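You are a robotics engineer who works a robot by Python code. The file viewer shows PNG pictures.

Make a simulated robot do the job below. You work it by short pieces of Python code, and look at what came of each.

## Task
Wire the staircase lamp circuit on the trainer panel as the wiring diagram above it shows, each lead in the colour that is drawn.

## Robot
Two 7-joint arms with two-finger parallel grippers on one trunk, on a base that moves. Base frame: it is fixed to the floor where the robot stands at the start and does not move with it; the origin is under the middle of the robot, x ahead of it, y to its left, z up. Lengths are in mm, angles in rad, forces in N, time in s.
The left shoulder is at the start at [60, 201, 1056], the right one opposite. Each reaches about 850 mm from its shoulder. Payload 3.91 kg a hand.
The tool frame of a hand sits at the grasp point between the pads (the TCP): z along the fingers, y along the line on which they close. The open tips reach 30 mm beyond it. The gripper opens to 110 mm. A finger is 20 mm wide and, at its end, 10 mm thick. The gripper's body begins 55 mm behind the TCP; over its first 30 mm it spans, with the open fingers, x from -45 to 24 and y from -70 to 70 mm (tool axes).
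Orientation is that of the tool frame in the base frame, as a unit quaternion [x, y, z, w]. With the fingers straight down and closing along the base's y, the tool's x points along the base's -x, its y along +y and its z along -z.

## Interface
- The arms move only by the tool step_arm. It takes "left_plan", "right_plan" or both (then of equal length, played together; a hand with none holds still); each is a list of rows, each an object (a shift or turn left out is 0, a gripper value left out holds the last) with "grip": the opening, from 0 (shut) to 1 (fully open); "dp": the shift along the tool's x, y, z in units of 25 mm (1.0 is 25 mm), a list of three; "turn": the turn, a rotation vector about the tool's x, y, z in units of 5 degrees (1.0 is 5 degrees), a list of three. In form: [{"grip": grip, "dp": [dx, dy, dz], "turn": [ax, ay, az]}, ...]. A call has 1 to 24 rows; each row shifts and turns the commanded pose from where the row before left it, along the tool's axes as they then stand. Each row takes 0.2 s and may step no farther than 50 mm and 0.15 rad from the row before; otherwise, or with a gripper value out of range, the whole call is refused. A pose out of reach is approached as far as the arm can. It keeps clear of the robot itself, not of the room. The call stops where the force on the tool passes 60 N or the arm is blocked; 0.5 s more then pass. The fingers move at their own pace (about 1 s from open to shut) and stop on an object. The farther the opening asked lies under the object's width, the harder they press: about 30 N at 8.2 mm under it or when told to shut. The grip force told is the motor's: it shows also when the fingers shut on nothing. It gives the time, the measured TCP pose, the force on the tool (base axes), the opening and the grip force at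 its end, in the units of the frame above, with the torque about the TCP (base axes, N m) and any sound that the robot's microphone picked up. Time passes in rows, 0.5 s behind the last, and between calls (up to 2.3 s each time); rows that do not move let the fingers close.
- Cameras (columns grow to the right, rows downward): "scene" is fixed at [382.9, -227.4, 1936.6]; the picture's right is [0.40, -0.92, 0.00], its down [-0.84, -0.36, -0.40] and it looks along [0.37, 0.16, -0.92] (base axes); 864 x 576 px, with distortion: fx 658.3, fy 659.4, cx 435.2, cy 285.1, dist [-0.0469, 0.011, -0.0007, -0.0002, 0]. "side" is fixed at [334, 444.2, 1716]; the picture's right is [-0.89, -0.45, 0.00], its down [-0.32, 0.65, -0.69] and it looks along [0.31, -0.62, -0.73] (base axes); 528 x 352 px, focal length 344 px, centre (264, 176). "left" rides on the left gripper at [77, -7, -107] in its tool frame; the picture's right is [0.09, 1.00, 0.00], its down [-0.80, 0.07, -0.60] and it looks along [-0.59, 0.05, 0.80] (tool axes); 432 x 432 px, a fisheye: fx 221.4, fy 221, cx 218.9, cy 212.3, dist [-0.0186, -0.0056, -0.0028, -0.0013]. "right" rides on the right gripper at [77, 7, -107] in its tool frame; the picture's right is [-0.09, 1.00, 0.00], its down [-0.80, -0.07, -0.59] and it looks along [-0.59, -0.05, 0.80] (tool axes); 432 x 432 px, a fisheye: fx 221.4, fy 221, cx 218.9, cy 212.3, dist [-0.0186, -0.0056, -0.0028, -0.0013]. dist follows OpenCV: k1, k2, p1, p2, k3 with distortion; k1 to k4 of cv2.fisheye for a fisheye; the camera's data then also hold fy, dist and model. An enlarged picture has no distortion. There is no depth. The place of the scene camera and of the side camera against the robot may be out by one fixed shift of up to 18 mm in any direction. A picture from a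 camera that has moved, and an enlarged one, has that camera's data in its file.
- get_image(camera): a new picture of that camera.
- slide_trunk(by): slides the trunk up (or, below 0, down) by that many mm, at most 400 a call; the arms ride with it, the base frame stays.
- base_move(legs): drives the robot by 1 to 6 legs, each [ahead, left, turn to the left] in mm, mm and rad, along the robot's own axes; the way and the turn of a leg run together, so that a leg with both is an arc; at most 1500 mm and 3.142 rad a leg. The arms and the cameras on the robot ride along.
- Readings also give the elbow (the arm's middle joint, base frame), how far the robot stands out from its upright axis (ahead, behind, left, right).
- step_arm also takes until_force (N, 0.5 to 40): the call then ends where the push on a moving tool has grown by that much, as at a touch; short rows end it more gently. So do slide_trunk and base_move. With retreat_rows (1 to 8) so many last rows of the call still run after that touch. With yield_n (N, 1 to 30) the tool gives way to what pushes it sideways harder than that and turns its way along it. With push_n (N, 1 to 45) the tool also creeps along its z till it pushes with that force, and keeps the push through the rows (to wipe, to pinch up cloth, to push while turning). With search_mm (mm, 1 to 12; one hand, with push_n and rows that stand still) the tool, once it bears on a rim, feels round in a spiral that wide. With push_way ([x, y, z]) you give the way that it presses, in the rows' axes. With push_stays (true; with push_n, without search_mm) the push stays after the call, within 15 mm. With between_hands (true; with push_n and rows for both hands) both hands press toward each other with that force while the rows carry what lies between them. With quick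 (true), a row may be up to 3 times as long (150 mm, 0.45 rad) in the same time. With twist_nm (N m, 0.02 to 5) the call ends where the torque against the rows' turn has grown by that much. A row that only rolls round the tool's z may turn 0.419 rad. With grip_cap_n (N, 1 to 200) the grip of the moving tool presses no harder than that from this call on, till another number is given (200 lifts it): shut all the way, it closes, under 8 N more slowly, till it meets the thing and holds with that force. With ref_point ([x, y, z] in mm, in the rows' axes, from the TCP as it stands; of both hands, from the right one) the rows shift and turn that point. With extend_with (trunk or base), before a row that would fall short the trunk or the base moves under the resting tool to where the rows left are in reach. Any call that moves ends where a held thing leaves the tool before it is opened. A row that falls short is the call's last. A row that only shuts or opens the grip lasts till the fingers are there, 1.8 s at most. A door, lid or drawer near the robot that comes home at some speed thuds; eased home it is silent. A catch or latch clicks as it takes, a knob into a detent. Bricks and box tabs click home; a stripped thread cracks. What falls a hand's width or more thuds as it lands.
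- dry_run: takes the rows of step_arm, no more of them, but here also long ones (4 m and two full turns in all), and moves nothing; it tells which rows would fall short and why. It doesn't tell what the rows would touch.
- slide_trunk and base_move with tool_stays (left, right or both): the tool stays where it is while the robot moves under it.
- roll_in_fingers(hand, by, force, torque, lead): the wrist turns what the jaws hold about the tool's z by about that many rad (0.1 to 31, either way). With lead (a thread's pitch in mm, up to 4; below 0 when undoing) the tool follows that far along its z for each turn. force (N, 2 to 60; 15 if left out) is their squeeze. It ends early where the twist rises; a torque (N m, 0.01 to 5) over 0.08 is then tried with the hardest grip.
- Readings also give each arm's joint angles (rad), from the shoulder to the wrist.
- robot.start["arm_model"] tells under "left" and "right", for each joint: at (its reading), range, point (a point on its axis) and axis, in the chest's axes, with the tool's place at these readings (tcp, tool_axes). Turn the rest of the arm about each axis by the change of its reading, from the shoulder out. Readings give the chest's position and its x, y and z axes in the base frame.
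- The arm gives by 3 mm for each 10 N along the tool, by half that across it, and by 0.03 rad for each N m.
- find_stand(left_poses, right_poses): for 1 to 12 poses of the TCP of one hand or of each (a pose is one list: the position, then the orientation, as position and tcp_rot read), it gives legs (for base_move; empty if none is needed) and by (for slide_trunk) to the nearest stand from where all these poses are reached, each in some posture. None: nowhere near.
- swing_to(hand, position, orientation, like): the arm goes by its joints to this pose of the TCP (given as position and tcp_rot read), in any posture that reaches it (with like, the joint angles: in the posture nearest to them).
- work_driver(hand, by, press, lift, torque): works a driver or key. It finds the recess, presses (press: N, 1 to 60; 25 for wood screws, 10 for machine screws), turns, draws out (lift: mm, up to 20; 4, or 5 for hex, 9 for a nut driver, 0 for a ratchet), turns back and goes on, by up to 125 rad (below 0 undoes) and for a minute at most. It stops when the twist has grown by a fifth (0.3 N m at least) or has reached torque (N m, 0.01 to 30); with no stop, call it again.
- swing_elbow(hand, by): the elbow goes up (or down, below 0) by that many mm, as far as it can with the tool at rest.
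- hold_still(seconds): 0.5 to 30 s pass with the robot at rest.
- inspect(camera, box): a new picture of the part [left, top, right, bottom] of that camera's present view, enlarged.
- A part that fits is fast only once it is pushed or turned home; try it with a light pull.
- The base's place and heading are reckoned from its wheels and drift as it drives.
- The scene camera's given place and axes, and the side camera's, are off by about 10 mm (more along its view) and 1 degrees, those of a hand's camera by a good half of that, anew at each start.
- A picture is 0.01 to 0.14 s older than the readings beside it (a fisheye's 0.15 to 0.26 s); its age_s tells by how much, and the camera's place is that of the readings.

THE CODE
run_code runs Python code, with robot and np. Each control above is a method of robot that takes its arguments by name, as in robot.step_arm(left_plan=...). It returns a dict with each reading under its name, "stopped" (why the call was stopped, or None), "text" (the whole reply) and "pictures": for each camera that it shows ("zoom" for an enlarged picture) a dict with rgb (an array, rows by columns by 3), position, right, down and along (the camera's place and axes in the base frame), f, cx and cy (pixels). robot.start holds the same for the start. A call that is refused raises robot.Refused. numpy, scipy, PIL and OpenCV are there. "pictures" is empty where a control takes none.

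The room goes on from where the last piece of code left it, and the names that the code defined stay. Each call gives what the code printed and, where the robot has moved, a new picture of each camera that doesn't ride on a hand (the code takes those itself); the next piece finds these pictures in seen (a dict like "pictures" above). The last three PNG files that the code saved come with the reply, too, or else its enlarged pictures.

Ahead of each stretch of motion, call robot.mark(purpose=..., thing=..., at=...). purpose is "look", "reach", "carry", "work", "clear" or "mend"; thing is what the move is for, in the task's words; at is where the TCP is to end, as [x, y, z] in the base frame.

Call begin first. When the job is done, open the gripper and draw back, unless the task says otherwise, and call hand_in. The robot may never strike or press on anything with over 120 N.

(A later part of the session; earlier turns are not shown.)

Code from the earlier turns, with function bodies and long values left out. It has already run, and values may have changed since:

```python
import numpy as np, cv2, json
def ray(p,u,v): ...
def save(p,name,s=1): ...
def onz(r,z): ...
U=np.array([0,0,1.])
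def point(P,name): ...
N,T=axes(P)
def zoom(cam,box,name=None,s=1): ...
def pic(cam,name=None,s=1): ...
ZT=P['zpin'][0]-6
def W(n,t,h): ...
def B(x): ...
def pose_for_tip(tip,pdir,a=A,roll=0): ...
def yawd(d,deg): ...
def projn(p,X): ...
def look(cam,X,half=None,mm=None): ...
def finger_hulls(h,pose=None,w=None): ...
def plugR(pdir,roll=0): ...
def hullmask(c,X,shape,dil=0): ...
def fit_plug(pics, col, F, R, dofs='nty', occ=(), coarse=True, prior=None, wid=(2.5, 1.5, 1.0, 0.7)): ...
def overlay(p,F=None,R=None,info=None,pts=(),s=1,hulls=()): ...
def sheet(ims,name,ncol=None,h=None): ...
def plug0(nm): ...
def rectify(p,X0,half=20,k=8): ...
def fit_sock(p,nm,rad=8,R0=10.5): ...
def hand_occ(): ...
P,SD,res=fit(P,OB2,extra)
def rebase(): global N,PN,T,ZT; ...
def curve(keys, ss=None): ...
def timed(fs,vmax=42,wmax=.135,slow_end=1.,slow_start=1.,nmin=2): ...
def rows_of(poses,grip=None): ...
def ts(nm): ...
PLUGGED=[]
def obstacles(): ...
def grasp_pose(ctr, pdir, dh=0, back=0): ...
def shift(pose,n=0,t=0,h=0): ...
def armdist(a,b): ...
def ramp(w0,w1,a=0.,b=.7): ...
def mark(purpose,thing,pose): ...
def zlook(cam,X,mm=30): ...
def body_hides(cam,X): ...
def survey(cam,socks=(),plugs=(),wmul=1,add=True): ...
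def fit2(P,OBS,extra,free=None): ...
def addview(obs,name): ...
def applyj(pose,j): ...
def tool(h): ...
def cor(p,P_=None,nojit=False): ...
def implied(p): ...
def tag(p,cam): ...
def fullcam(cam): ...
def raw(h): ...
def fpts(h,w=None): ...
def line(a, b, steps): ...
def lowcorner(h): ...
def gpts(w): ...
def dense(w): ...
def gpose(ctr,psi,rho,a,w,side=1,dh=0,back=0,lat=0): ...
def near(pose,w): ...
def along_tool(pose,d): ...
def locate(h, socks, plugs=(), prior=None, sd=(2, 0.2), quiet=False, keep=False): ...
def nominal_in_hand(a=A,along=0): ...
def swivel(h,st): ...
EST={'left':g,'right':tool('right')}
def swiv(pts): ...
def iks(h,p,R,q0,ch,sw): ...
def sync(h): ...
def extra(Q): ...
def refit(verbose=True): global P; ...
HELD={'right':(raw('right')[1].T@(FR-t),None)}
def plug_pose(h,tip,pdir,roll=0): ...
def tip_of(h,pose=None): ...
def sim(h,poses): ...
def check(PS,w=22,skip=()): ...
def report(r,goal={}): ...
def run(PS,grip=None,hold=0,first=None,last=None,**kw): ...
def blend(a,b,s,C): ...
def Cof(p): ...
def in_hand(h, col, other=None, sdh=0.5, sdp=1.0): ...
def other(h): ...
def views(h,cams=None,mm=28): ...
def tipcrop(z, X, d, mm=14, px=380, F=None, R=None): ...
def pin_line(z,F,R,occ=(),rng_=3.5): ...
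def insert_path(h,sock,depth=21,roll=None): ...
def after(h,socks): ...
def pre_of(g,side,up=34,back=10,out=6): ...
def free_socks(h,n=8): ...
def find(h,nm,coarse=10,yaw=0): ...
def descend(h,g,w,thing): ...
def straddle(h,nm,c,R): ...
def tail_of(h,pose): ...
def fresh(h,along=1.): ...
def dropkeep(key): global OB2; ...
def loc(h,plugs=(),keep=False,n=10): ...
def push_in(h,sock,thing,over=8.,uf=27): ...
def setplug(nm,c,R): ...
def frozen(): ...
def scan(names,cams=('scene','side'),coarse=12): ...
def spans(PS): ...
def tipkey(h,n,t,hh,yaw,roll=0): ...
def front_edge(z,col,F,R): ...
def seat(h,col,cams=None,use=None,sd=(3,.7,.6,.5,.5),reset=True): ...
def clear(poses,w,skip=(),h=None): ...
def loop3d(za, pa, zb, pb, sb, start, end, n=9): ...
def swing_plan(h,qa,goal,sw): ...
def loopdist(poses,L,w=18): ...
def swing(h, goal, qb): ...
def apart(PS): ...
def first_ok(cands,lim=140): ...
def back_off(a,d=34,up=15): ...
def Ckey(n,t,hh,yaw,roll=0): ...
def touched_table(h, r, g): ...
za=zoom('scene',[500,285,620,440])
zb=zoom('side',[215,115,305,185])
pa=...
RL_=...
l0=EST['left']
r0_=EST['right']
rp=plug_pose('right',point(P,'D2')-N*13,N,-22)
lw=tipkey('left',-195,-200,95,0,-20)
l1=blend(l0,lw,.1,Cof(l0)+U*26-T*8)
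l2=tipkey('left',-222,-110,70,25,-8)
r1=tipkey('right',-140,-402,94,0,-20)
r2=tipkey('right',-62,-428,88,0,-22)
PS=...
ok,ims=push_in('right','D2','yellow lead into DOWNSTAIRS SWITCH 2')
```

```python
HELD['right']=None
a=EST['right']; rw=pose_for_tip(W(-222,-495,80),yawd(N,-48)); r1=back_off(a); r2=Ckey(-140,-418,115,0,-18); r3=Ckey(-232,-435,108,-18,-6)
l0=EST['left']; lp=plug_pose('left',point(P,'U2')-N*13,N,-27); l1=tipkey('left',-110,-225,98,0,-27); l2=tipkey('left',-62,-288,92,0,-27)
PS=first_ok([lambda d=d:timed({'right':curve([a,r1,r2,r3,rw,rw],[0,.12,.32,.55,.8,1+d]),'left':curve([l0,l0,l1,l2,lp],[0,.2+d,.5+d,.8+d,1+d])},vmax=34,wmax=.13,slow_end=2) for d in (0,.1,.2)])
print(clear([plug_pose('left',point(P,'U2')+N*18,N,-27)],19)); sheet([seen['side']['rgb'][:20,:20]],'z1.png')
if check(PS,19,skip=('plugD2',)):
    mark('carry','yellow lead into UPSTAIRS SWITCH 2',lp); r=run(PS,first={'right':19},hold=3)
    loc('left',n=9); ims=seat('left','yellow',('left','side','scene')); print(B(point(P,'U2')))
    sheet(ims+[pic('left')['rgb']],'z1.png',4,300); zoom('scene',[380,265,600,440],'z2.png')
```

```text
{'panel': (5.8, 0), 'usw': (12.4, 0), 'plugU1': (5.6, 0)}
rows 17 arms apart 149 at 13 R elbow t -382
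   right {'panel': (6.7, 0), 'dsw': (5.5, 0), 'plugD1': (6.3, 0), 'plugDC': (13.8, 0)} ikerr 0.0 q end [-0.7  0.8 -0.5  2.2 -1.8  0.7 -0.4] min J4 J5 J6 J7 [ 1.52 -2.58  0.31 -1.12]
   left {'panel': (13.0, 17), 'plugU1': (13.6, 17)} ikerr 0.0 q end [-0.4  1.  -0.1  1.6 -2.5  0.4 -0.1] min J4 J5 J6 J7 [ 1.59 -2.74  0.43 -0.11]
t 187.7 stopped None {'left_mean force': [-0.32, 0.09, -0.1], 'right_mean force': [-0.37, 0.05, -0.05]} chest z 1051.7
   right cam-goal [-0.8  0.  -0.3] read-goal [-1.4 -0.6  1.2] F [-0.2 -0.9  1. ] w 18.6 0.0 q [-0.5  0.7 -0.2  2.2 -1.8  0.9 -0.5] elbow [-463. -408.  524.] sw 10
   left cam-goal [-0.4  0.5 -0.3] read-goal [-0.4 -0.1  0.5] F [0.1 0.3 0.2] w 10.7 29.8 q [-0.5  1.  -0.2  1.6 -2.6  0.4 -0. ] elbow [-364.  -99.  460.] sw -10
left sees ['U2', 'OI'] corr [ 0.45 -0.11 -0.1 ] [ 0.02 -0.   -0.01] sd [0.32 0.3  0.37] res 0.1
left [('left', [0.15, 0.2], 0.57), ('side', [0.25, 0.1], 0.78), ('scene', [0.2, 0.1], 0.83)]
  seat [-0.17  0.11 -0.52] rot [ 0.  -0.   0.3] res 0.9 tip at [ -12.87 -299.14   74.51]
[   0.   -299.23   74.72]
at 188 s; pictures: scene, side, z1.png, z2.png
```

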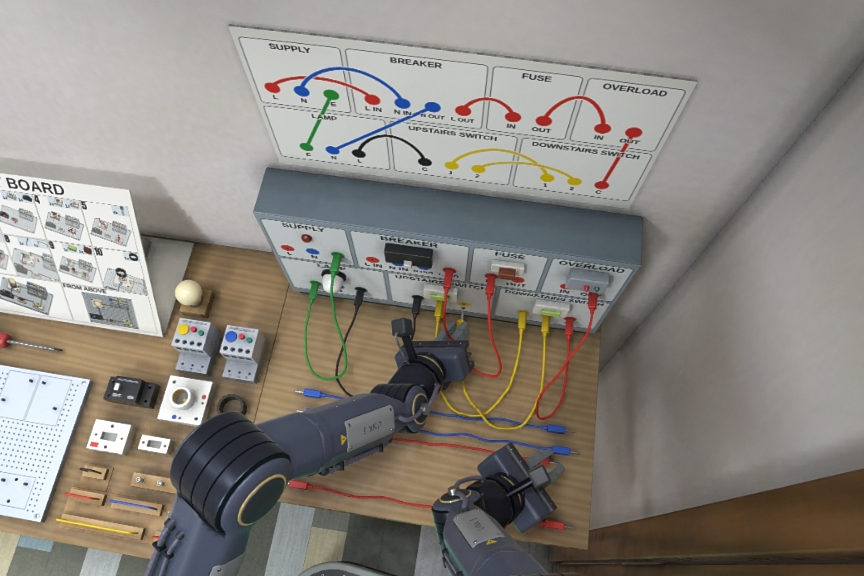

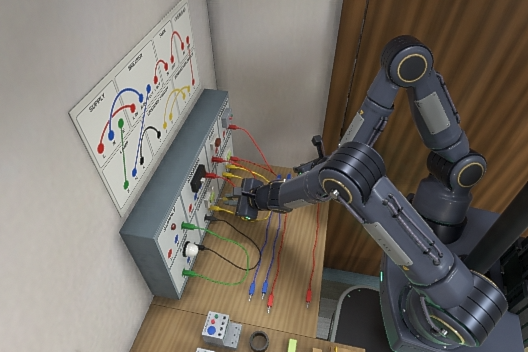

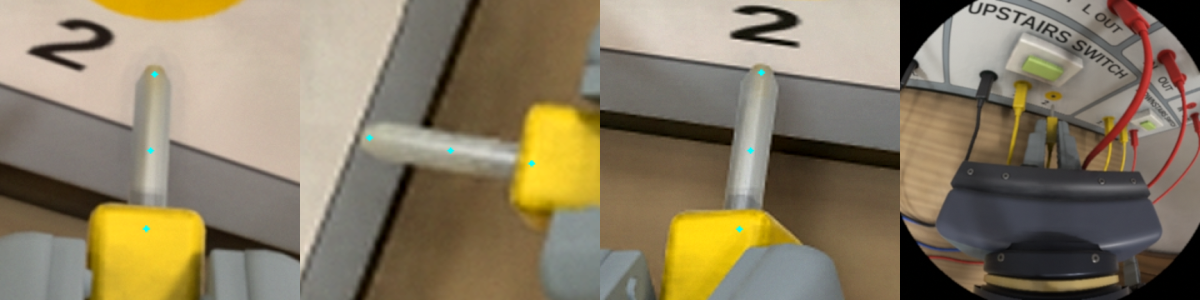

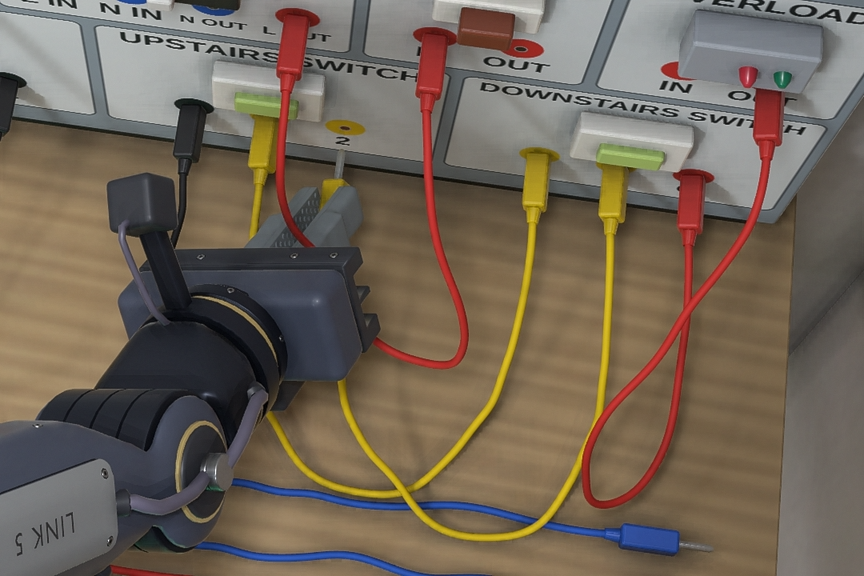

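```python
ok,ims=push_in('left','U2','yellow lead into UPSTAIRS SWITCH 2'); sheet(ims,'z1.png')
```

```text
t 190.8 stopped None {'heard': 'snap'} chest z 1051.6
   left cam-goal [ 1.7 -0.1 -0.1] read-goal [-0.1 -1.7  1.7] F [-1.6  1.  -0.4] w 10.7 29.9 q [-0.5  1.1 -0.2  1.5 -2.5  0.3 -0.1] elbow [-360. -103.  446.] sw -9
HOME
at 191 s; pictures: scene, side, z1.png
```

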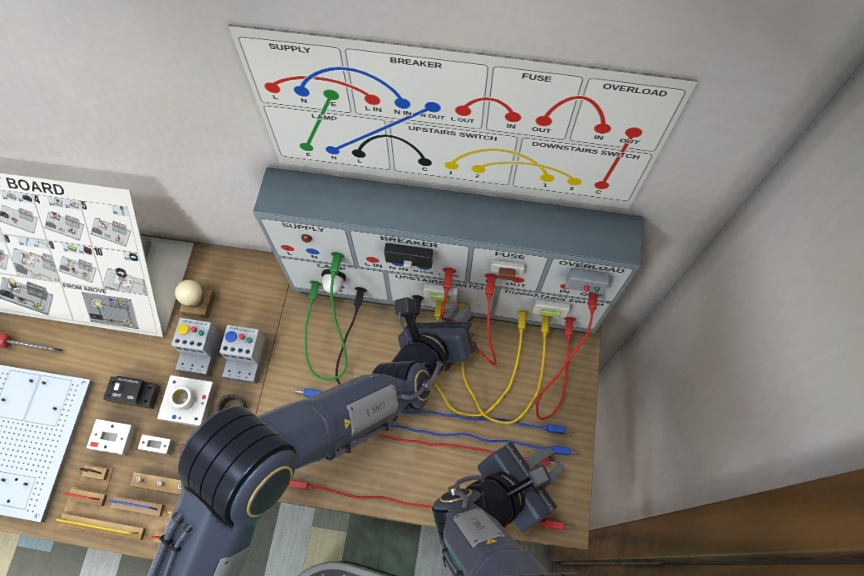

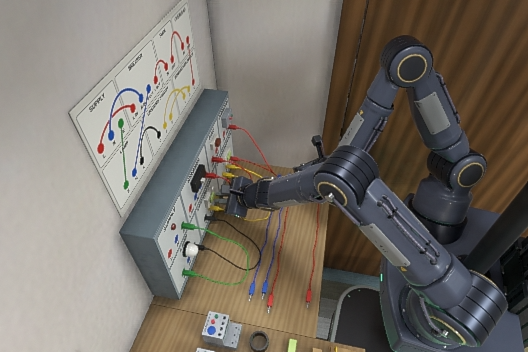

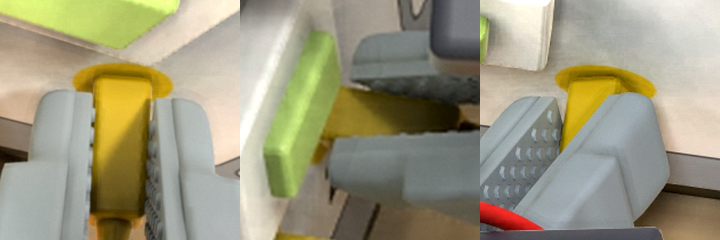

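```python
print(PLUGGED); print(B(EST['left'][0]),B(EST['right'][0]))
```

```text
['FI', 'BLO', 'D1', 'U1', 'LE', 'SE', 'DC', 'OO', 'LL', 'UC', 'D2', 'U2']
[ -35.81 -289.36   93.79] [-257.79 -455.26  101.98]
at 191 s; pictures: none, as the robot has not moved
```

```python
za=look('scene',W(-110,-250,70),mm=290); zb=look('side',W(-110,-250,70),mm=260)
save(za,'z1.png'); save(zb,'z2.png'); save(pic('left'),'z3.png',2); print(za['rgb'].shape,zb['rgb'].shape)
```

```text
(576, 864, 3) (352, 528, 3)
at 191 s; pictures: z1.png, z2.png, z3.png
```

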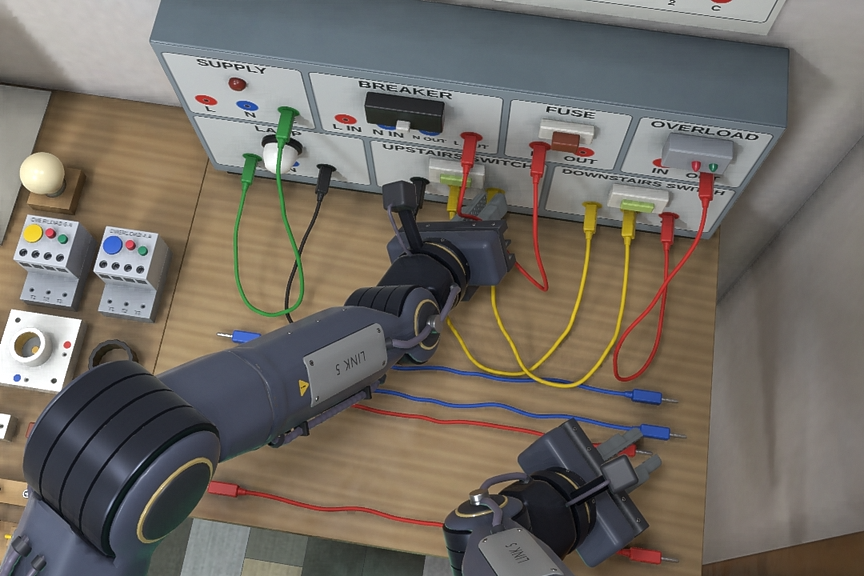

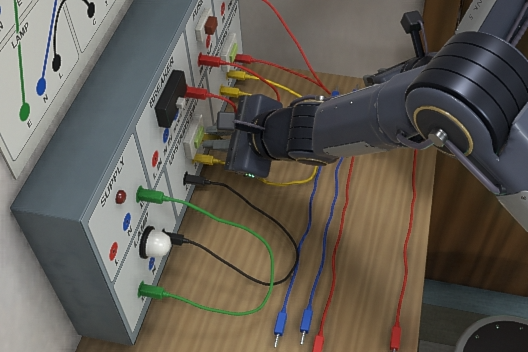

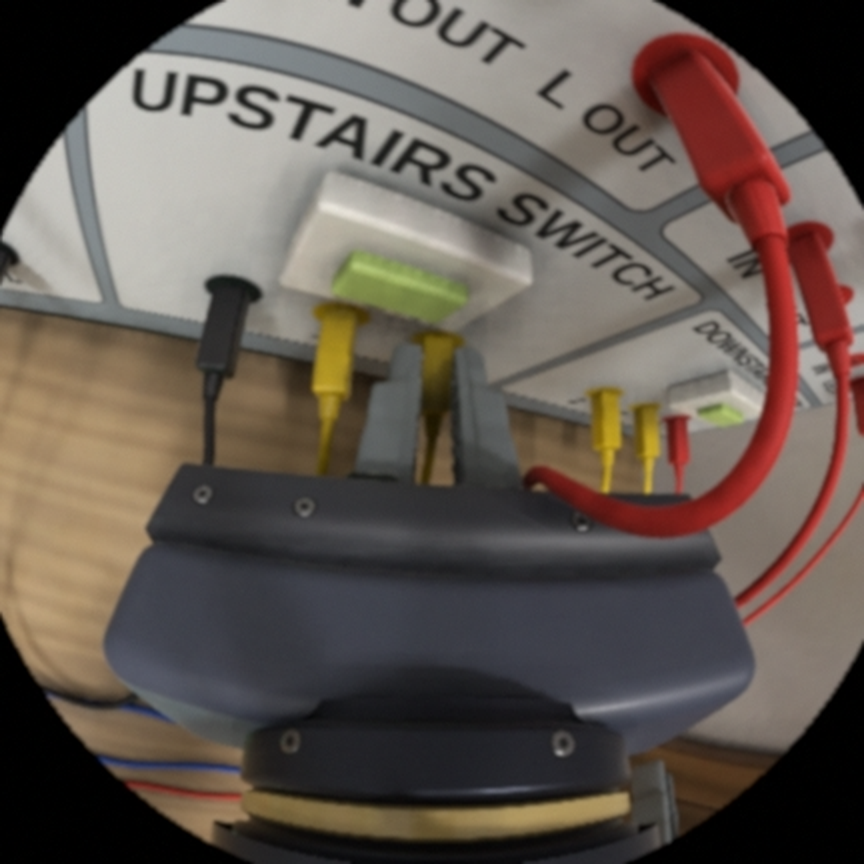

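```python
import linecache
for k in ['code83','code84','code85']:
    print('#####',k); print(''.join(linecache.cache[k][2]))
scan(['L4','L5','L6','L9','R4','R5','R6','R9'])
za=zoom('scene',[500,285,620,450]); zb=zoom('side',[215,115,305,195]); print(za['rgb'].shape,zb['rgb'].shape)
zc=zoom('scene',[275,250,385,410]); zd=zoom('side',[175,205,295,310]); print(zc['rgb'].shape,zd['rgb'].shape)
sheet([za['rgb'],zb['rgb']],'z1.png',2); save(zc,'z2.png'); save(zd,'z3.png',1.5)
```

```text
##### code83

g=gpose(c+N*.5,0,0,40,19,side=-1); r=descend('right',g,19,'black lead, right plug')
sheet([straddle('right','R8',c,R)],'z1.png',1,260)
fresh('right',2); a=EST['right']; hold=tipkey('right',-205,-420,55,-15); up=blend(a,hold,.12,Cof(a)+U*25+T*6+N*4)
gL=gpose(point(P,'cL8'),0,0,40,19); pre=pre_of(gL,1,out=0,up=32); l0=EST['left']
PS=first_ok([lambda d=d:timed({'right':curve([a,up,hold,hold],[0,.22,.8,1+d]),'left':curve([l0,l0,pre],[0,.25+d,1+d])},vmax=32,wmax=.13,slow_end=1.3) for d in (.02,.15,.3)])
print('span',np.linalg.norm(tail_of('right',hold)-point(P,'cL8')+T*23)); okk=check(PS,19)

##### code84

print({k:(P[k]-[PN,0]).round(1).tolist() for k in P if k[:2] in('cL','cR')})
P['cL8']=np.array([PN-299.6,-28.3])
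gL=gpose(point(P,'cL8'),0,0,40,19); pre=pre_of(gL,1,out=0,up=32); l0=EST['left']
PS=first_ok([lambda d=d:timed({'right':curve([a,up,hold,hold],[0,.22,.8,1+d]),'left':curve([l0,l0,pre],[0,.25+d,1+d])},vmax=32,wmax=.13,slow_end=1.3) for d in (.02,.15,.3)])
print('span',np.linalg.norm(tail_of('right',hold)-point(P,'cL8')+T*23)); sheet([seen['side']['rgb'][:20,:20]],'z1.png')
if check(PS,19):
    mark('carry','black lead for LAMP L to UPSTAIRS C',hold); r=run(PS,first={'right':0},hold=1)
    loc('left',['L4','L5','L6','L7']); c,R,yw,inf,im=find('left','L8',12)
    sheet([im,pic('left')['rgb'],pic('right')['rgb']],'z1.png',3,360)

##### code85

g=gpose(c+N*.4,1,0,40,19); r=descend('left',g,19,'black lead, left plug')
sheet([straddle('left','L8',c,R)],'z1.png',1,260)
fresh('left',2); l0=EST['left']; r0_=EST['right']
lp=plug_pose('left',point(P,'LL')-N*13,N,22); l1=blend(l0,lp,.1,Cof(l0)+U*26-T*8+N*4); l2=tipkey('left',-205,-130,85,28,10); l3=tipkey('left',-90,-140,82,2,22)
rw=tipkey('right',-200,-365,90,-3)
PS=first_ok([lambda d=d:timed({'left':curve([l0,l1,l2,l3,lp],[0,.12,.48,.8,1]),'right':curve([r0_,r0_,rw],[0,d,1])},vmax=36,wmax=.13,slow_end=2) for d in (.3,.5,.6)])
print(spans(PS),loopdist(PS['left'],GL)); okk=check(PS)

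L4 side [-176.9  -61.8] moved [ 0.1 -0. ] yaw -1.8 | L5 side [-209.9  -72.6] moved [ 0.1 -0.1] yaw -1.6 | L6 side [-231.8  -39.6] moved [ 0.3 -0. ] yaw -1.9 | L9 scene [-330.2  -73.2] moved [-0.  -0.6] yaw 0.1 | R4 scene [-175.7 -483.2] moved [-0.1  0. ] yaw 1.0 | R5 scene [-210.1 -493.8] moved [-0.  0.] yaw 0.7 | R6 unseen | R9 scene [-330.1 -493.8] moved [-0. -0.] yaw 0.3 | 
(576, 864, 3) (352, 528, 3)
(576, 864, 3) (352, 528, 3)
at 191 s; pictures: z1.png, z2.png, z3.png
```

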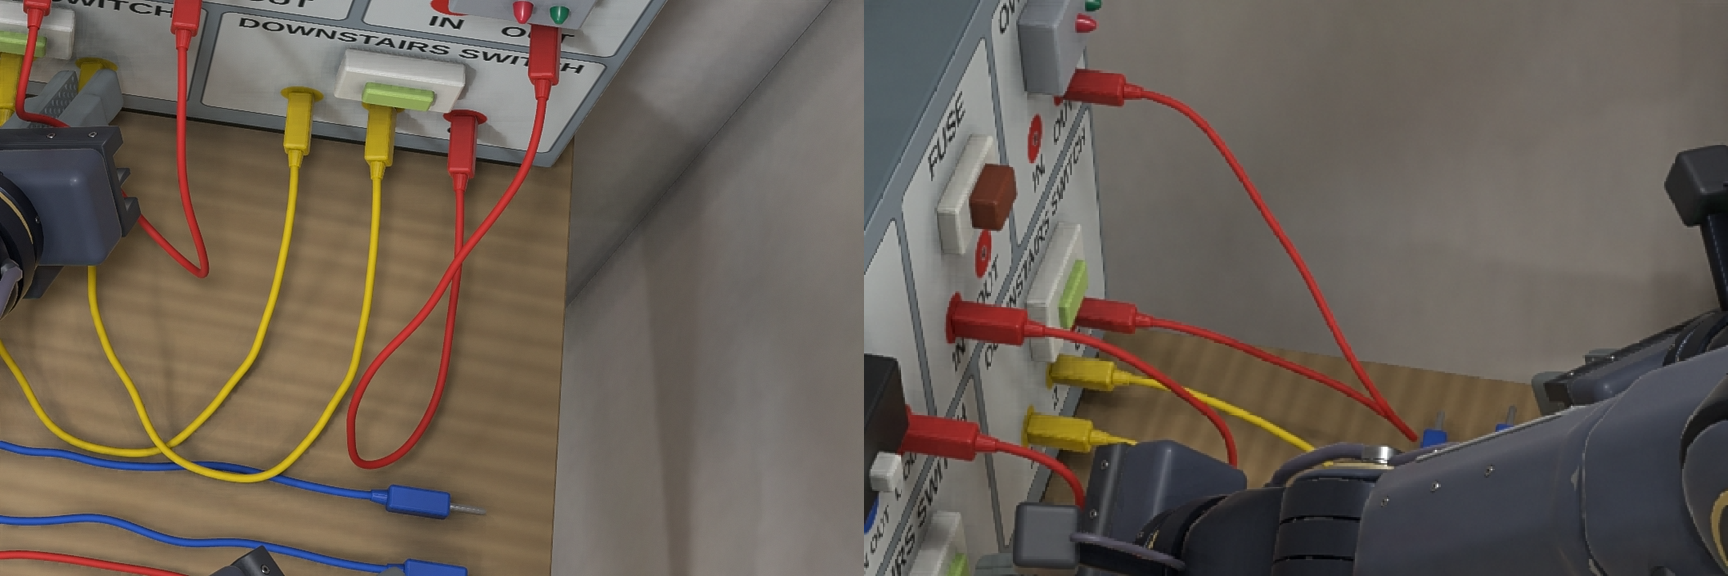

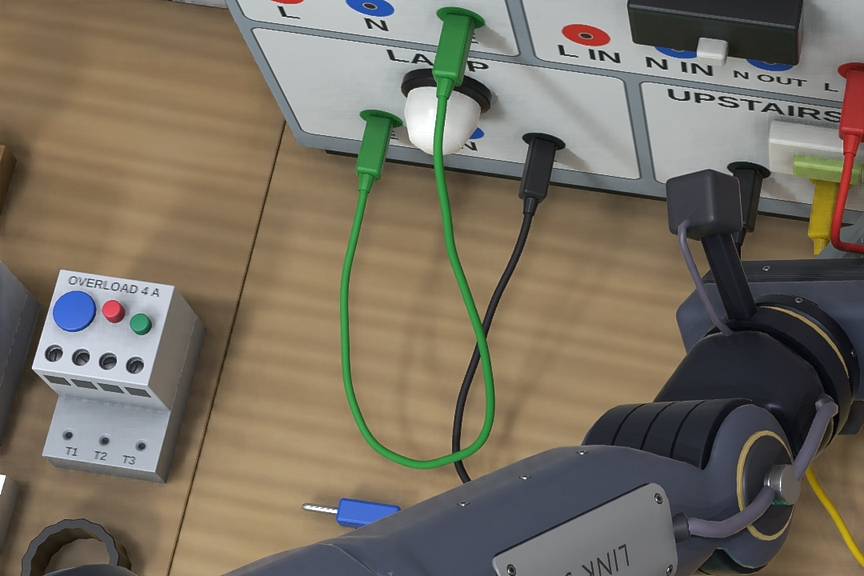

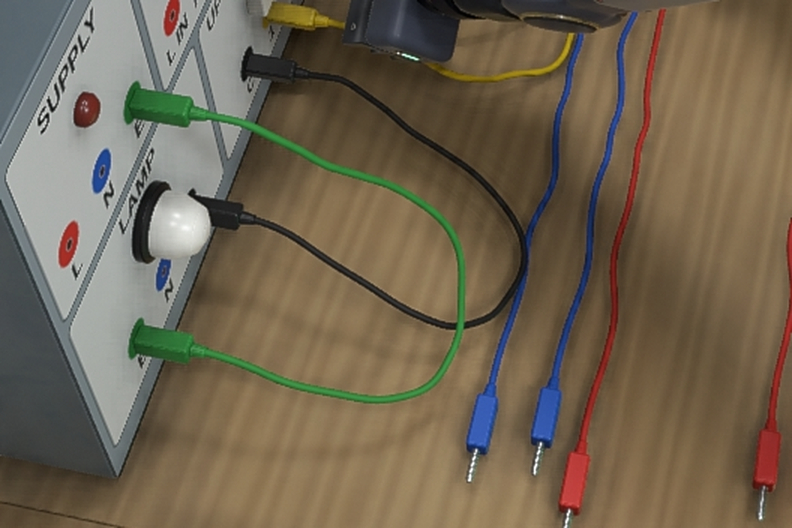

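```python
GL=loop3d(zc,[(441,100),(437,160),(447,235),(470,300),(487,365),(487,425),(455,459),(410,464),(370,440),(347,385),(345,300),(355,230),(364,192)],zd,[(208,115),(260,132),(325,163),(390,185),(445,222),(461,280),(457,340),(430,388),(375,400),(300,388),(250,368),(208,353)],1.5,None,None)
print('green',GL[::8].round().tolist())
RL2=loop3d(za,[(541,100),(530,160),(490,225),(440,295),(385,355),(352,420),(365,464),(410,445),(440,385),(456,290),(459,195)],zb,[(278,92),(335,125),(385,190),(440,270),(490,360),(530,415),(552,440),(520,410),(450,375),(360,338),(285,322)],1,None,None)
print('red',RL2[::8].round().tolist()); print('old',RL_[::9].round().tolist())
for psi in (0,):
  for rho in (0,-10,-20,10,20):
    gR=gpose(point(P,'cR4'),psi,rho,40,19,side=-1); gL=gpose(point(P,'cL4'),psi,rho,40,19)
    print(rho,'R',loopdist([gR,shift(gR,h=16),shift(gR,h=32),along_tool(gR,-44)],RL2,19),clear([gR],19),'L',loopdist([gL,shift(gL,h=16),shift(gL,h=32),along_tool(gL,-44)],GL,19),clear([gL],19), B(gL[0]-gL[1][:,2]*100))
sheet([seen['side']['rgb'][:20,:20]],'z1.png')
```

```text
green [[-39.0, -96.0, 205.0], [-62.0, -98.0, 196.0], [-81.0, -102.0, 178.0], [-98.0, -110.0, 156.0], [-115.0, -119.0, 136.0], [-134.0, -125.0, 113.0], [-151.0, -120.0, 85.0], [-157.0, -104.0, 58.0], [-158.0, -81.0, 42.0], [-145.0, -57.0, 37.0], [-123.0, -45.0, 46.0], [-97.0, -39.0, 53.0], [-71.0, -38.0, 64.0], [-45.0, -39.0, 73.0]]
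red [[-86.0, -481.0, 216.0], [-95.0, -484.0, 206.0], [-107.0, -475.0, 206.0], [-120.0, -464.0, 211.0], [-139.0, -451.0, 217.0], [-160.0, -436.0, 220.0], [-180.0, -425.0, 211.0], [-198.0, -431.0, 176.0], [-208.0, -437.0, 133.0], [-219.0, -436.0, 97.0], [-228.0, -434.0, 59.0], [-238.0, -429.0, 28.0], [-255.0, -417.0, 12.0], [-250.0, -421.0, 10.0], [-225.0, -437.0, -2.0], [-202.0, -448.0, -18.0], [-176.0, -457.0, -24.0], [-144.0, -477.0, -47.0], [-119.0, -498.0, -69.0], [-105.0, -499.0, -62.0], [-93.0, -494.0, -48.0], [-83.0, -485.0, -26.0]]
old [[-39.0, -492.0, 205.0], [-66.0, -491.0, 196.0], [-89.0, -481.0, 180.0], [-111.0, -471.0, 163.0], [-133.0, -459.0, 147.0], [-153.0, -449.0, 130.0], [-173.0, -445.0, 106.0], [-177.0, -469.0, 61.0], [-141.0, -485.0, 53.0], [-112.0, -487.0, 56.0], [-83.0, -486.0, 65.0], [-52.0, -483.0, 73.0]]
0 R [6, 2, 3, 12] {'table(fing)': (0.0, 0)} L [4, 2, 2, 1] {'table(fing)': (0.0, 0)} [-176.89 -158.93   91.22]
-10 R [3, 3, 6, 25] {'table(fing)': (0.0, 0)} L [2, 4, 2, 2] {'table(fing)': (0.0, 0)} [-162.38 -158.93   92.88]
-20 R [15, 10, 6, 38] {'table(fing)': (0.0, 0)} L [2, 2, 2, 3] {'table(fing)': (0.0, 0)} [-148.31 -158.93   91.71]
10 R [6, 3, 1, 12] {'table(fing)': (0.0, 0)} L [2, 3, 5, 6] {'table(fing)': (0.0, 0)} [-191.4  -158.93   92.88]
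20 R [2, 5, 2, 10] {'table(fing)': (0.0, 0)} L [5, 1, 8, 12] {'table(fing)': (0.0, 0)} [-205.47 -158.93   91.71]
at 191 s; pictures: z1.png
```

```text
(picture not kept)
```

```python
RL2=loop3d(za,[(541,100),(530,160),(490,225),(440,295),(385,355),(352,420),(365,464),(410,445),(440,385),(456,290),(459,195)],zb,[(278,92),(335,125),(385,190),(440,270),(490,360),(530,415),(552,440),(520,410),(450,375),(360,338),(285,322)],576/352,None,None)
print('red',RL2[::8].round().tolist())
KL=loop3d(zc,[(530,213),(512,262),(485,330),(465,390),(457,445),(468,482)],zd,[(255,222),(300,243),(370,290),(430,323),(480,320),(508,295)],1.5,None,None); print('black',KL[::12].round().tolist())
cz=cor(zd); k2=[B(onz(ray(cz,(u+.5)/1.5-.5,(v+.5)/1.5-.5),ZT+hh)) for (u,v),hh in zip([(525,250),(505,200),(460,160),(400,122),(345,82),(310,74)],[KL[-1][2],KL[-1][2]+4,35,50,68,73])]; print(np.round(k2).tolist())
k2=np.array([KL[-1]]+k2); KL=np.r_[KL,np.concatenate([np.linspace(a,b_,8) for a,b_ in zip(k2[:-1],k2[1:])])]
for psi in (0,15,25,35):
  for rho in (-10,0,10,20):
    w=19 if psi<10 else 28
    gR=gpose(point(P,'cR4'),psi,rho,40,w,side=-1); gL=gpose(point(P,'cL4'),psi,rho,40,w)
    f=lambda g:[g,shift(g,h=16),shift(g,h=32),along_tool(g,-44)]
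    print(psi,rho,'R',loopdist(f(gR),RL2,w),B(gR[0]-gR[1][:,2]*100).round(),'L',loopdist(f(gL),GL,w),loopdist(f(gL),KL,w), B(gL[0]-gL[1][:,2]*100).round())
sheet([seen['side']['rgb'][:20,:20]],'z1.png')
```

```text
red [[-39.0, -492.0, 206.0], [-62.0, -491.0, 194.0], [-80.0, -483.0, 177.0], [-98.0, -473.0, 159.0], [-116.0, -462.0, 143.0], [-133.0, -449.0, 125.0], [-148.0, -439.0, 106.0], [-166.0, -441.0, 75.0], [-166.0, -464.0, 43.0], [-141.0, -481.0, 47.0], [-116.0, -484.0, 51.0], [-89.0, -485.0, 61.0], [-64.0, -483.0, 71.0]]
black [[-37.0, -119.0, 72.0], [-52.0, -117.0, 70.0], [-67.0, -114.0, 67.0], [-83.0, -110.0, 61.0], [-97.0, -106.0, 55.0], [-111.0, -103.0, 47.0], [-125.0, -100.0, 39.0], [-140.0, -100.0, 32.0], [-154.0, -105.0, 26.0], [-166.0, -110.0, 39.0]]
[[-184.0, -141.0, 57.0], [-167.0, -168.0, 61.0], [-131.0, -205.0, 35.0], [-93.0, -214.0, 50.0], [-58.0, -223.0, 68.0], [-38.0, -221.0, 73.0]]
0 -10 R [4, 3, 3, 5] [-161. -386.   93.] L [2, 4, 2, 2] [2, 5, 13, 2] [-162. -159.   93.]
0 0 R [3, 4, 2, 4] [-176. -386.   91.] L [4, 2, 2, 1] [2, 4, 14, 2] [-177. -159.   91.]
0 10 R [3, 3, 3, 2] [-190. -386.   93.] L [2, 3, 5, 6] [3, 2, 17, 4] [-191. -159.   93.]
0 20 R [3, 4, 5, 3] [-204. -386.   92.] L [5, 1, 8, 12] [3, 6, 19, 1] [-205. -159.   92.]
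15 -10 R [8, 4, 1, 8] [-187. -386.   94.] L [2, 3, 2, 3] [3, 2, 14, 1] [-188. -159.   94.]
15 0 R [5, 3, 2, 4] [-201. -389.   91.] L [3, 3, 1, 3] [2, 2, 14, 3] [-202. -156.   91.]
15 10 R [5, 3, 3, 3] [-215. -393.   94.] L [3, 3, 4, 10] [4, 8, 17, 4] [-216. -152.   94.]
15 20 R [3, 4, 4, 7] [-228. -397.   93.] L [7, 2, 10, 18] [3, 13, 21, 4] [-230. -148.   93.]
25 -10 R [6, 4, 1, 6] [-204. -389.   94.] L [7, 3, 3, 5] [2, 2, 11, 4] [-205. -156.   94.]
25 0 R [7, 3, 2, 5] [-217. -395.   91.] L [5, 2, 3, 10] [4, 3, 10, 3] [-218. -150.   91.]
25 10 R [5, 4, 3, 1] [-230. -401.   94.] L [3, 6, 2, 15] [2, 7, 14, 5] [-231. -144.   94.]
25 20 R [4, 4, 4, 10] [-243. -407.   93.] L [7, 3, 7, 24] [6, 11, 20, 12] [-244. -138.   93.]
35 -10 R [7, 4, 3, 6] [-220. -395.   94.] L [8, 3, 7, 11] [3, 4, 4, 2] [-221. -150.   94.]
35 0 R [9, 5, 4, 7] [-231. -404.   91.] L [9, 3, 6, 16] [4, 5, 6, 6] [-233. -141.   91.]
35 10 R [3, 2, 4, 6] [-243. -412.   94.] L [6, 5, 3, 21] [7, 9, 13, 15] [-244. -133.   94.]
35 20 R [3, 3, 4, 14] [-255. -420.   93.] L [6, 6, 6, 28] [13, 13, 20, 20] [-256. -125.   93.]
at 191 s; pictures: z1.png
```

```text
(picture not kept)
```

```python
k2=[B(onz(ray(cz,(u+.5)/1.5-.5,(v+.5)/1.5-.5),ZT+hh)) for (u,v),hh in zip([(480,320),(508,295),(525,250),(505,200),(460,160),(400,122),(345,82),(310,74)],[26,22,20,24,35,50,68,73])]; print(np.round(k2).tolist())
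KL=KL[:100]; k2=np.array(k2); KL=np.r_[KL,np.concatenate([np.linspace(a,b_,8) for a,b_ in zip(k2[:-1],k2[1:])])]
S=point(P,'LN')
for roll in (-35,-25,-15,-5,5,15,25):
    ps=[plug_pose('left',S+N*d,N,roll) for d in (-130,-100,-70,-40,-13,18)]
    ss=sim('left',line(EST['left'],ps[0],np.linspace(0,1,8))+ps)[8:]
    print(roll,loopdist(ps,GL,11),clear(ps[-1:],11),clear(ps[-1:],19),'q5,q6,q7',[s[0][4:].round(2).tolist() for s in ss[::5]], [round(s[0][5],2) for s in ss])
sheet([seen['side']['rgb'][:20,:20]],'z1.png')
```

```text
[[-165.0, -111.0, 26.0], [-176.0, -131.0, 22.0], [-179.0, -162.0, 20.0], [-161.0, -190.0, 24.0], [-131.0, -205.0, 35.0], [-93.0, -214.0, 50.0], [-58.0, -223.0, 68.0], [-38.0, -221.0, 73.0]]
-35 [22, 27, 29, 23, 16, 14] {'panel': (5.8, 0), 'plugLE': (3.1, 0), 'bulb': (1.4, 0)} {'panel': (5.8, 0), 'plugLE': (0.7, 0), 'bulb': (0.1, 0)} q5,q6,q7 [[-2.84, 0.65, -0.67], [-2.84, 0.3, -0.53]] [np.float64(0.65), np.float64(0.58), np.float64(0.51), np.float64(0.44), np.float64(0.37), np.float64(0.3)]
-25 [20, 25, 30, 25, 9, 8] {'panel': (5.8, 0), 'plugLE': (9.0, 0), 'bulb': (3.0, 0)} {'panel': (5.8, 0), 'plugLE': (5.8, 0), 'plugLL': (14.1, 0), 'bulb': (3.2, 0)} q5,q6,q7 [[-2.84, 0.7, -0.5], [-2.84, 0.32, -0.41]] [np.float64(0.7), np.float64(0.62), np.float64(0.54), np.float64(0.47), np.float64(0.4), np.float64(0.32)]
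-15 [19, 24, 30, 20, 1, 4] {'panel': (5.8, 0), 'plugLE': (10.1, 0), 'bulb': (6.3, 0)} {'panel': (5.8, 0), 'plugLE': (6.3, 0), 'plugLL': (13.4, 0), 'bulb': (5.4, 0)} q5,q6,q7 [[-2.84, 0.69, -0.3], [-2.84, 0.32, -0.29]] [np.float64(0.69), np.float64(0.62), np.float64(0.54), np.float64(0.46), np.float64(0.4), np.float64(0.32)]
-5 [19, 21, 28, 15, 5, 2] {'panel': (5.8, 0), 'plugLE': (11.8, 0), 'plugLL': (14.9, 0), 'bulb': (6.3, 0)} {'panel': (5.8, 0), 'plugLE': (7.8, 0), 'plugLL': (11.6, 0), 'bulb': (6.8, 0)} q5,q6,q7 [[-2.79, 0.65, -0.2], [-2.64, 0.32, -0.45]] [np.float64(0.65), np.float64(0.58), np.float64(0.51), np.float64(0.45), np.float64(0.39), np.float64(0.32)]
5 [18, 17, 23, 10, 2, 3] {'panel': (5.8, 0), 'plugLE': (14.7, 0), 'plugLL': (12.0, 0), 'bulb': (6.3, 0)} {'panel': (5.8, 0), 'plugLE': (11.4, 0), 'plugLL': (8.0, 0), 'bulb': (6.8, 0)} q5,q6,q7 [[-2.5, 0.7, -0.5], [-2.26, 0.41, -0.9]] [np.float64(0.7), np.float64(0.63), np.float64(0.57), np.float64(0.52), np.float64(0.46), np.float64(0.41)]
15 [18, 14, 15, 6, 2, 3] {'panel': (5.8, 0), 'plugLL': (10.3, 0), 'bulb': (6.2, 0)} {'panel': (5.8, 0), 'plugLE': (13.4, 0), 'plugLL': (6.6, 0), 'bulb': (5.3, 0)} q5,q6,q7 [[-2.27, 0.78, -0.76], [-2.06, 0.53, -1.18]] [np.float64(0.78), np.float64(0.73), np.float64(0.67), np.float64(0.62), np.float64(0.58), np.float64(0.53)]
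25 [17, 13, 8, 3, 3, 2] {'panel': (5.8, 0), 'plugLL': (9.0, 0), 'bulb': (2.8, 0)} {'panel': (5.8, 0), 'plugLE': (14.1, 0), 'plugLL': (6.1, 0), 'bulb': (3.1, 0)} q5,q6,q7 [[-2.11, 0.89, -0.96], [-1.95, 0.67, -1.37]] [np.float64(0.89), np.float64(0.84), np.float64(0.8), np.float64(0.75), np.float64(0.71), np.float64(0.67)]
at 191 s; pictures: z1.png
```

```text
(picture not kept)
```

```python
HELD['left']=None
a=EST['left']; gL=gpose(point(P,'cL4'),7,0,40,19); pre=shift(along_tool(gL,-46),n=-9)
l1=back_off(a); l2=Ckey(-120,-250,120,0,-24); l3=Ckey(-212,-180,112,20,-10); l4=Ckey(-226,-122,66,62,0)
PS,sn=timed({'left':curve([a,l1,l2,l3,l4,pre],[0,.11,.3,.53,.8,1])},vmax=42,wmax=.135,slow_end=1.6)
print(loopdist(PS['left'],GL),loopdist(PS['left'],KL)); print([B(Cof(p)).round().tolist() for p in PS['left']])
sheet([seen['side']['rgb'][:20,:20]],'z1.png')
if check(PS,19,skip=('plugU2',)) and len(PS['left'])<=22:
    mark('reach','blue lead for BREAKER N OUT to LAMP N, left plug',pre); r=run(PS,first={'left':19},hold=2)
    loc('left',['L5','L6','L9']); c,R,yw,inf,im=find('left','L4',8)
    sheet([im,pic('left')['rgb']],'z1.png',3,400)
```

```text
[84, 81, 78, 73, 76, 83, 76, 78, 78, 77, 71, 65, 60, 56, 50, 39, 26, 16, 12] [33, 42, 51, 57, 70, 79, 87, 92, 93, 88, 79, 71, 64, 56, 47, 35, 23, 15, 11]
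[[-13.0, -298.0, 77.0], [-25.0, -297.0, 81.0], [-57.0, -288.0, 95.0], [-89.0, -271.0, 111.0], [-121.0, -249.0, 120.0], [-156.0, -227.0, 119.0], [-186.0, -207.0, 117.0], [-206.0, -190.0, 114.0], [-214.0, -174.0, 110.0], [-218.0, -162.0, 104.0], [-221.0, -152.0, 96.0], [-223.0, -144.0, 88.0], [-225.0, -135.0, 79.0], [-226.0, -126.0, 70.0], [-224.0, -116.0, 61.0], [-215.0, -107.0, 51.0], [-203.0, -100.0, 44.0], [-194.0, -96.0, 39.0], [-190.0, -94.0, 37.0]]
rows 18 arms apart 69 at 12 R elbow t -408
   left {'panel': (6.3, 0), 'usw': (12.6, 0), 'plugU1': (5.4, 0)} ikerr 0.0 q end [-0.5  1.2 -0.2  1.4 -0.9  1.4 -0.6] min J4 J5 J6 J7 [ 1.44 -2.57  0.33 -0.55]
left hand would fall short: row 11, 12, 13, 14, 15, 16, 17, 18 (row 11: the arm would meet the other arm; short by 4.0 mm and 0.052 rad; another posture of the arm reaches the last pose; with extend_with the robot looks for a place from which the rows are in reach)
at 191 s; pictures: scene, side, z1.png
```

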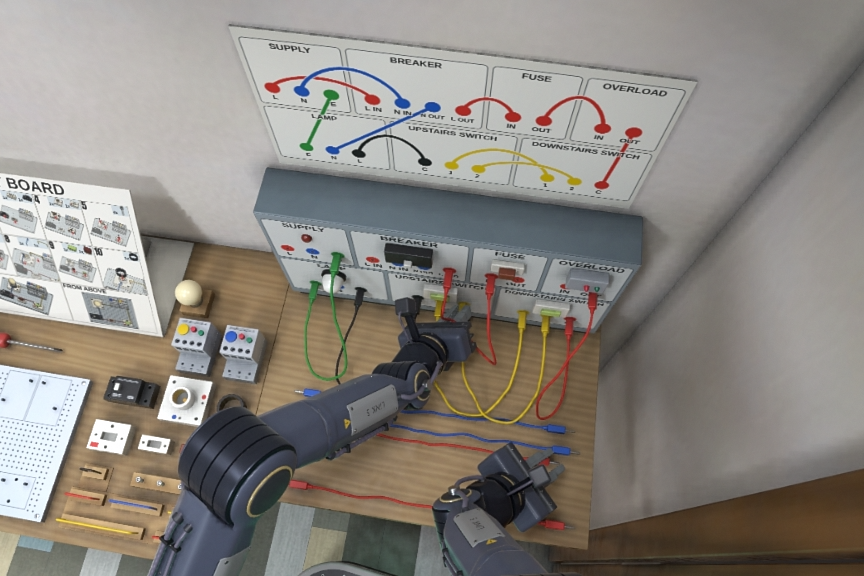

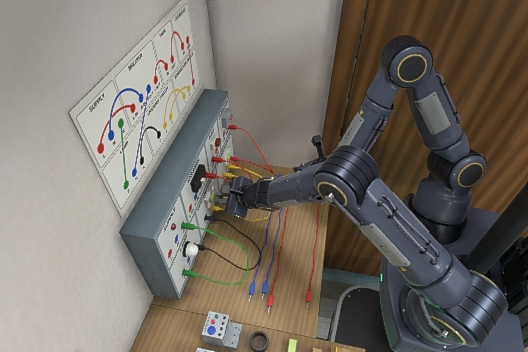

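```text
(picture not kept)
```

```python
lw=Ckey(-222,-105,102,8,0); l3=Ckey(-200,-185,114,0,-12)
gR=gpose(point(P,'cR4'),7,0,40,19,side=-1); preR=shift(along_tool(gR,-46),n=-9); r0_=EST['right']
rm=blend(r0_,preR,.7,W(-218,-458,58))
PS=first_ok([lambda d=d:timed({'left':curve([a,l1,l2,l3,lw,lw],[0,.13,.36,.6,.88,1+d]),'right':curve([r0_,r0_,rm,preR],[0,.42+d,.8+d,1+d])},vmax=40,wmax=.135,slow_end=1.6) for d in (0,.1,.2)])
print(loopdist(PS['left'],GL),loopdist(PS['right'],RL2))
sheet([seen['side']['rgb'][:20,:20]],'z1.png')
if check(PS,19,skip=('plugU2',)) and len(PS['left'])<=22:
    mark('reach','blue lead for BREAKER N OUT to LAMP N, right plug',preR); r=run(PS,first={'left':19},hold=2)
    loc('right',['R5','R6','R9']); c,R,yw,inf,im=find('right','R4',8)
    sheet([im,pic('right')['rgb']],'z1.png',3,400)
```

```text
[84, 81, 79, 74, 75, 82, 73, 66, 65, 67, 67, 67, 67, 67] [65, 65, 65, 65, 65, 65, 65, 61, 51, 41, 28, 13, 3, 3]
rows 13 arms apart 147 at 11 R elbow t -408
   left {'panel': (6.3, 0), 'usw': (12.6, 0), 'plugU1': (5.4, 0)} ikerr 0.0 q end [-0.6  0.6 -0.3  2.4 -2.2  0.8 -0.4] min J4 J5 J6 J7 [ 1.48 -2.57  0.33 -0.44]
   right {} ikerr 0.0 q end [-0.4  1.1 -0.2  1.5 -1.2  1.2 -0.7] min J4 J5 J6 J7 [ 1.51 -1.82  0.89 -0.66]
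t 195.7 stopped None {'left_mean force': [0.07, 0.11, -0.01], 'right_mean force': [-0.17, -0.07, -0.13]} chest z 1053.0
   left cam-goal [1.8 0.6 0.9] read-goal [ 0.4 -1.   2.6] F [-0.6  0.6  0.3] w 19.0 0.1 q [-0.8  0.7 -0.5  2.4 -2.2  0.7 -0.3] elbow [-480.  -76.  556.] sw -1
   right cam-goal [-1.9  0.4 -0.4] read-goal [-0.4 -0.7  0.3] F [-0.3 -0.5 -0.6] w 18.6 0.0 q [-0.4  1.1 -0.2  1.5 -1.2  1.2 -0.7] elbow [-383. -360.  434.] sw 10
right sees [] corr [ 0.97 -0.18  0.2 ] [0. 0. 0.] sd [1.3 1.3 1.3] res None
R4 at [-176.62 -483.42] moved [-0.9  -0.21] yaw 0.2 99 0.24
at 196 s; pictures: scene, side, z1.png
```

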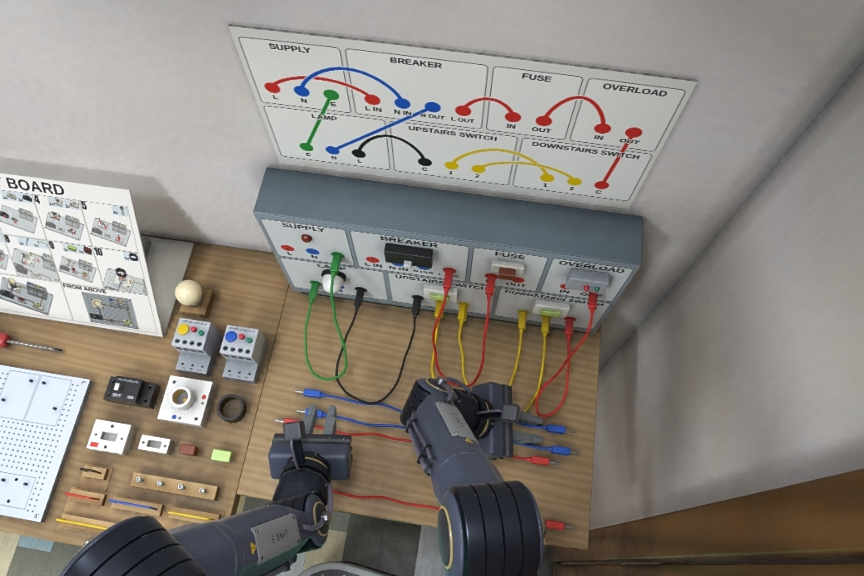

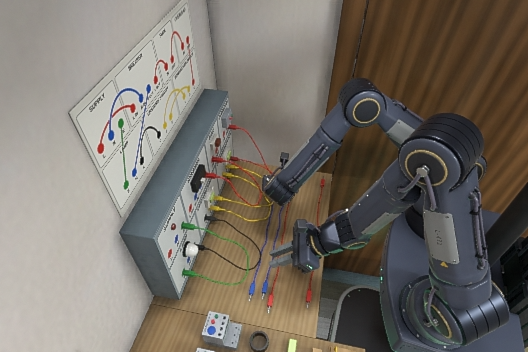

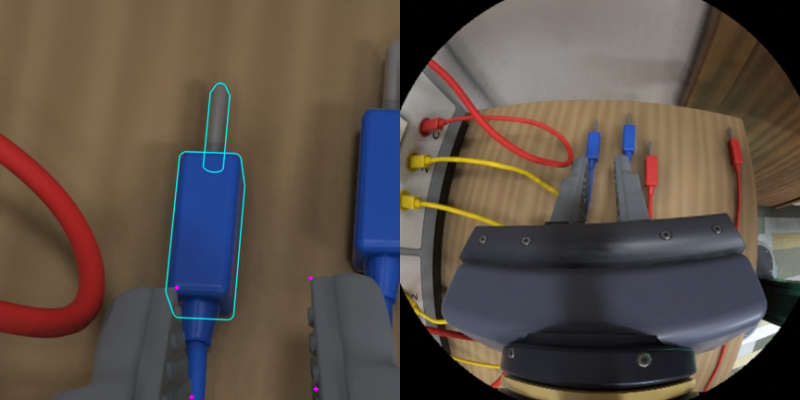

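```python
def descend2(h,g,w,thing):
    a=EST[h]; f=curve([a,along_tool(g,-26),shift(along_tool(g,-3),h=1.6)],[0,.52,1])
    s=np.linspace(0,1,200); p,_=f(s); L=np.r_[0,np.cumsum(np.linalg.norm(np.diff(p,axis=0),axis=1))]; n=int(np.ceil(L[-1]/4.8))
    ps=list(zip(*f(np.interp(np.linspace(0,L[-1],n+1),L,s))))+[shift(along_tool(g,-.6),h=1.2)]+[shift(g,h=x) for x in (0,-1.4,-2.8,-4)]
    cl=clear(ps,w); print(cl); assert all(v[0]>3 for k,v in cl.items() if k!='table(fing)')
    mark('reach',thing,g); r=run({h:ps},{h:w},until_force=3); EST[h]=g; sync(h)
    return r
g=gpose(c,5,0,40,19,side=-1); r=descend2('right',g,19,'blue lead for BREAKER N OUT to LAMP N, right plug'); ims=[straddle('right','R4',c,R)]
print(touched_table('right',r,g)); sheet(ims+[pic('right')['rgb']],'z1.png',2,400)
```

```text
{'table(fing)': (-4.0, 15)}
t 199.2 stopped stopped in row 15 (right hand): the force on the tool changed by as much as was asked; the commanded pose now lies on the row's line, as far along as the tool got {} chest z 1052.9
   right cam-goal [-0.8 -0.2  3.5] read-goal [ 0.7 -1.   5.4] F [-0.3  0.2  0. ] w 18.6 0.0 q [-0.4  1.2 -0.2  1.4 -1.2  1.2 -0.7] elbow [-365. -374.  413.] sw 9
seen off [-0.05  0.33] 110 0.28
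stop height -0.5 1.4
True
at 199 s; pictures: scene, side, z1.png
```

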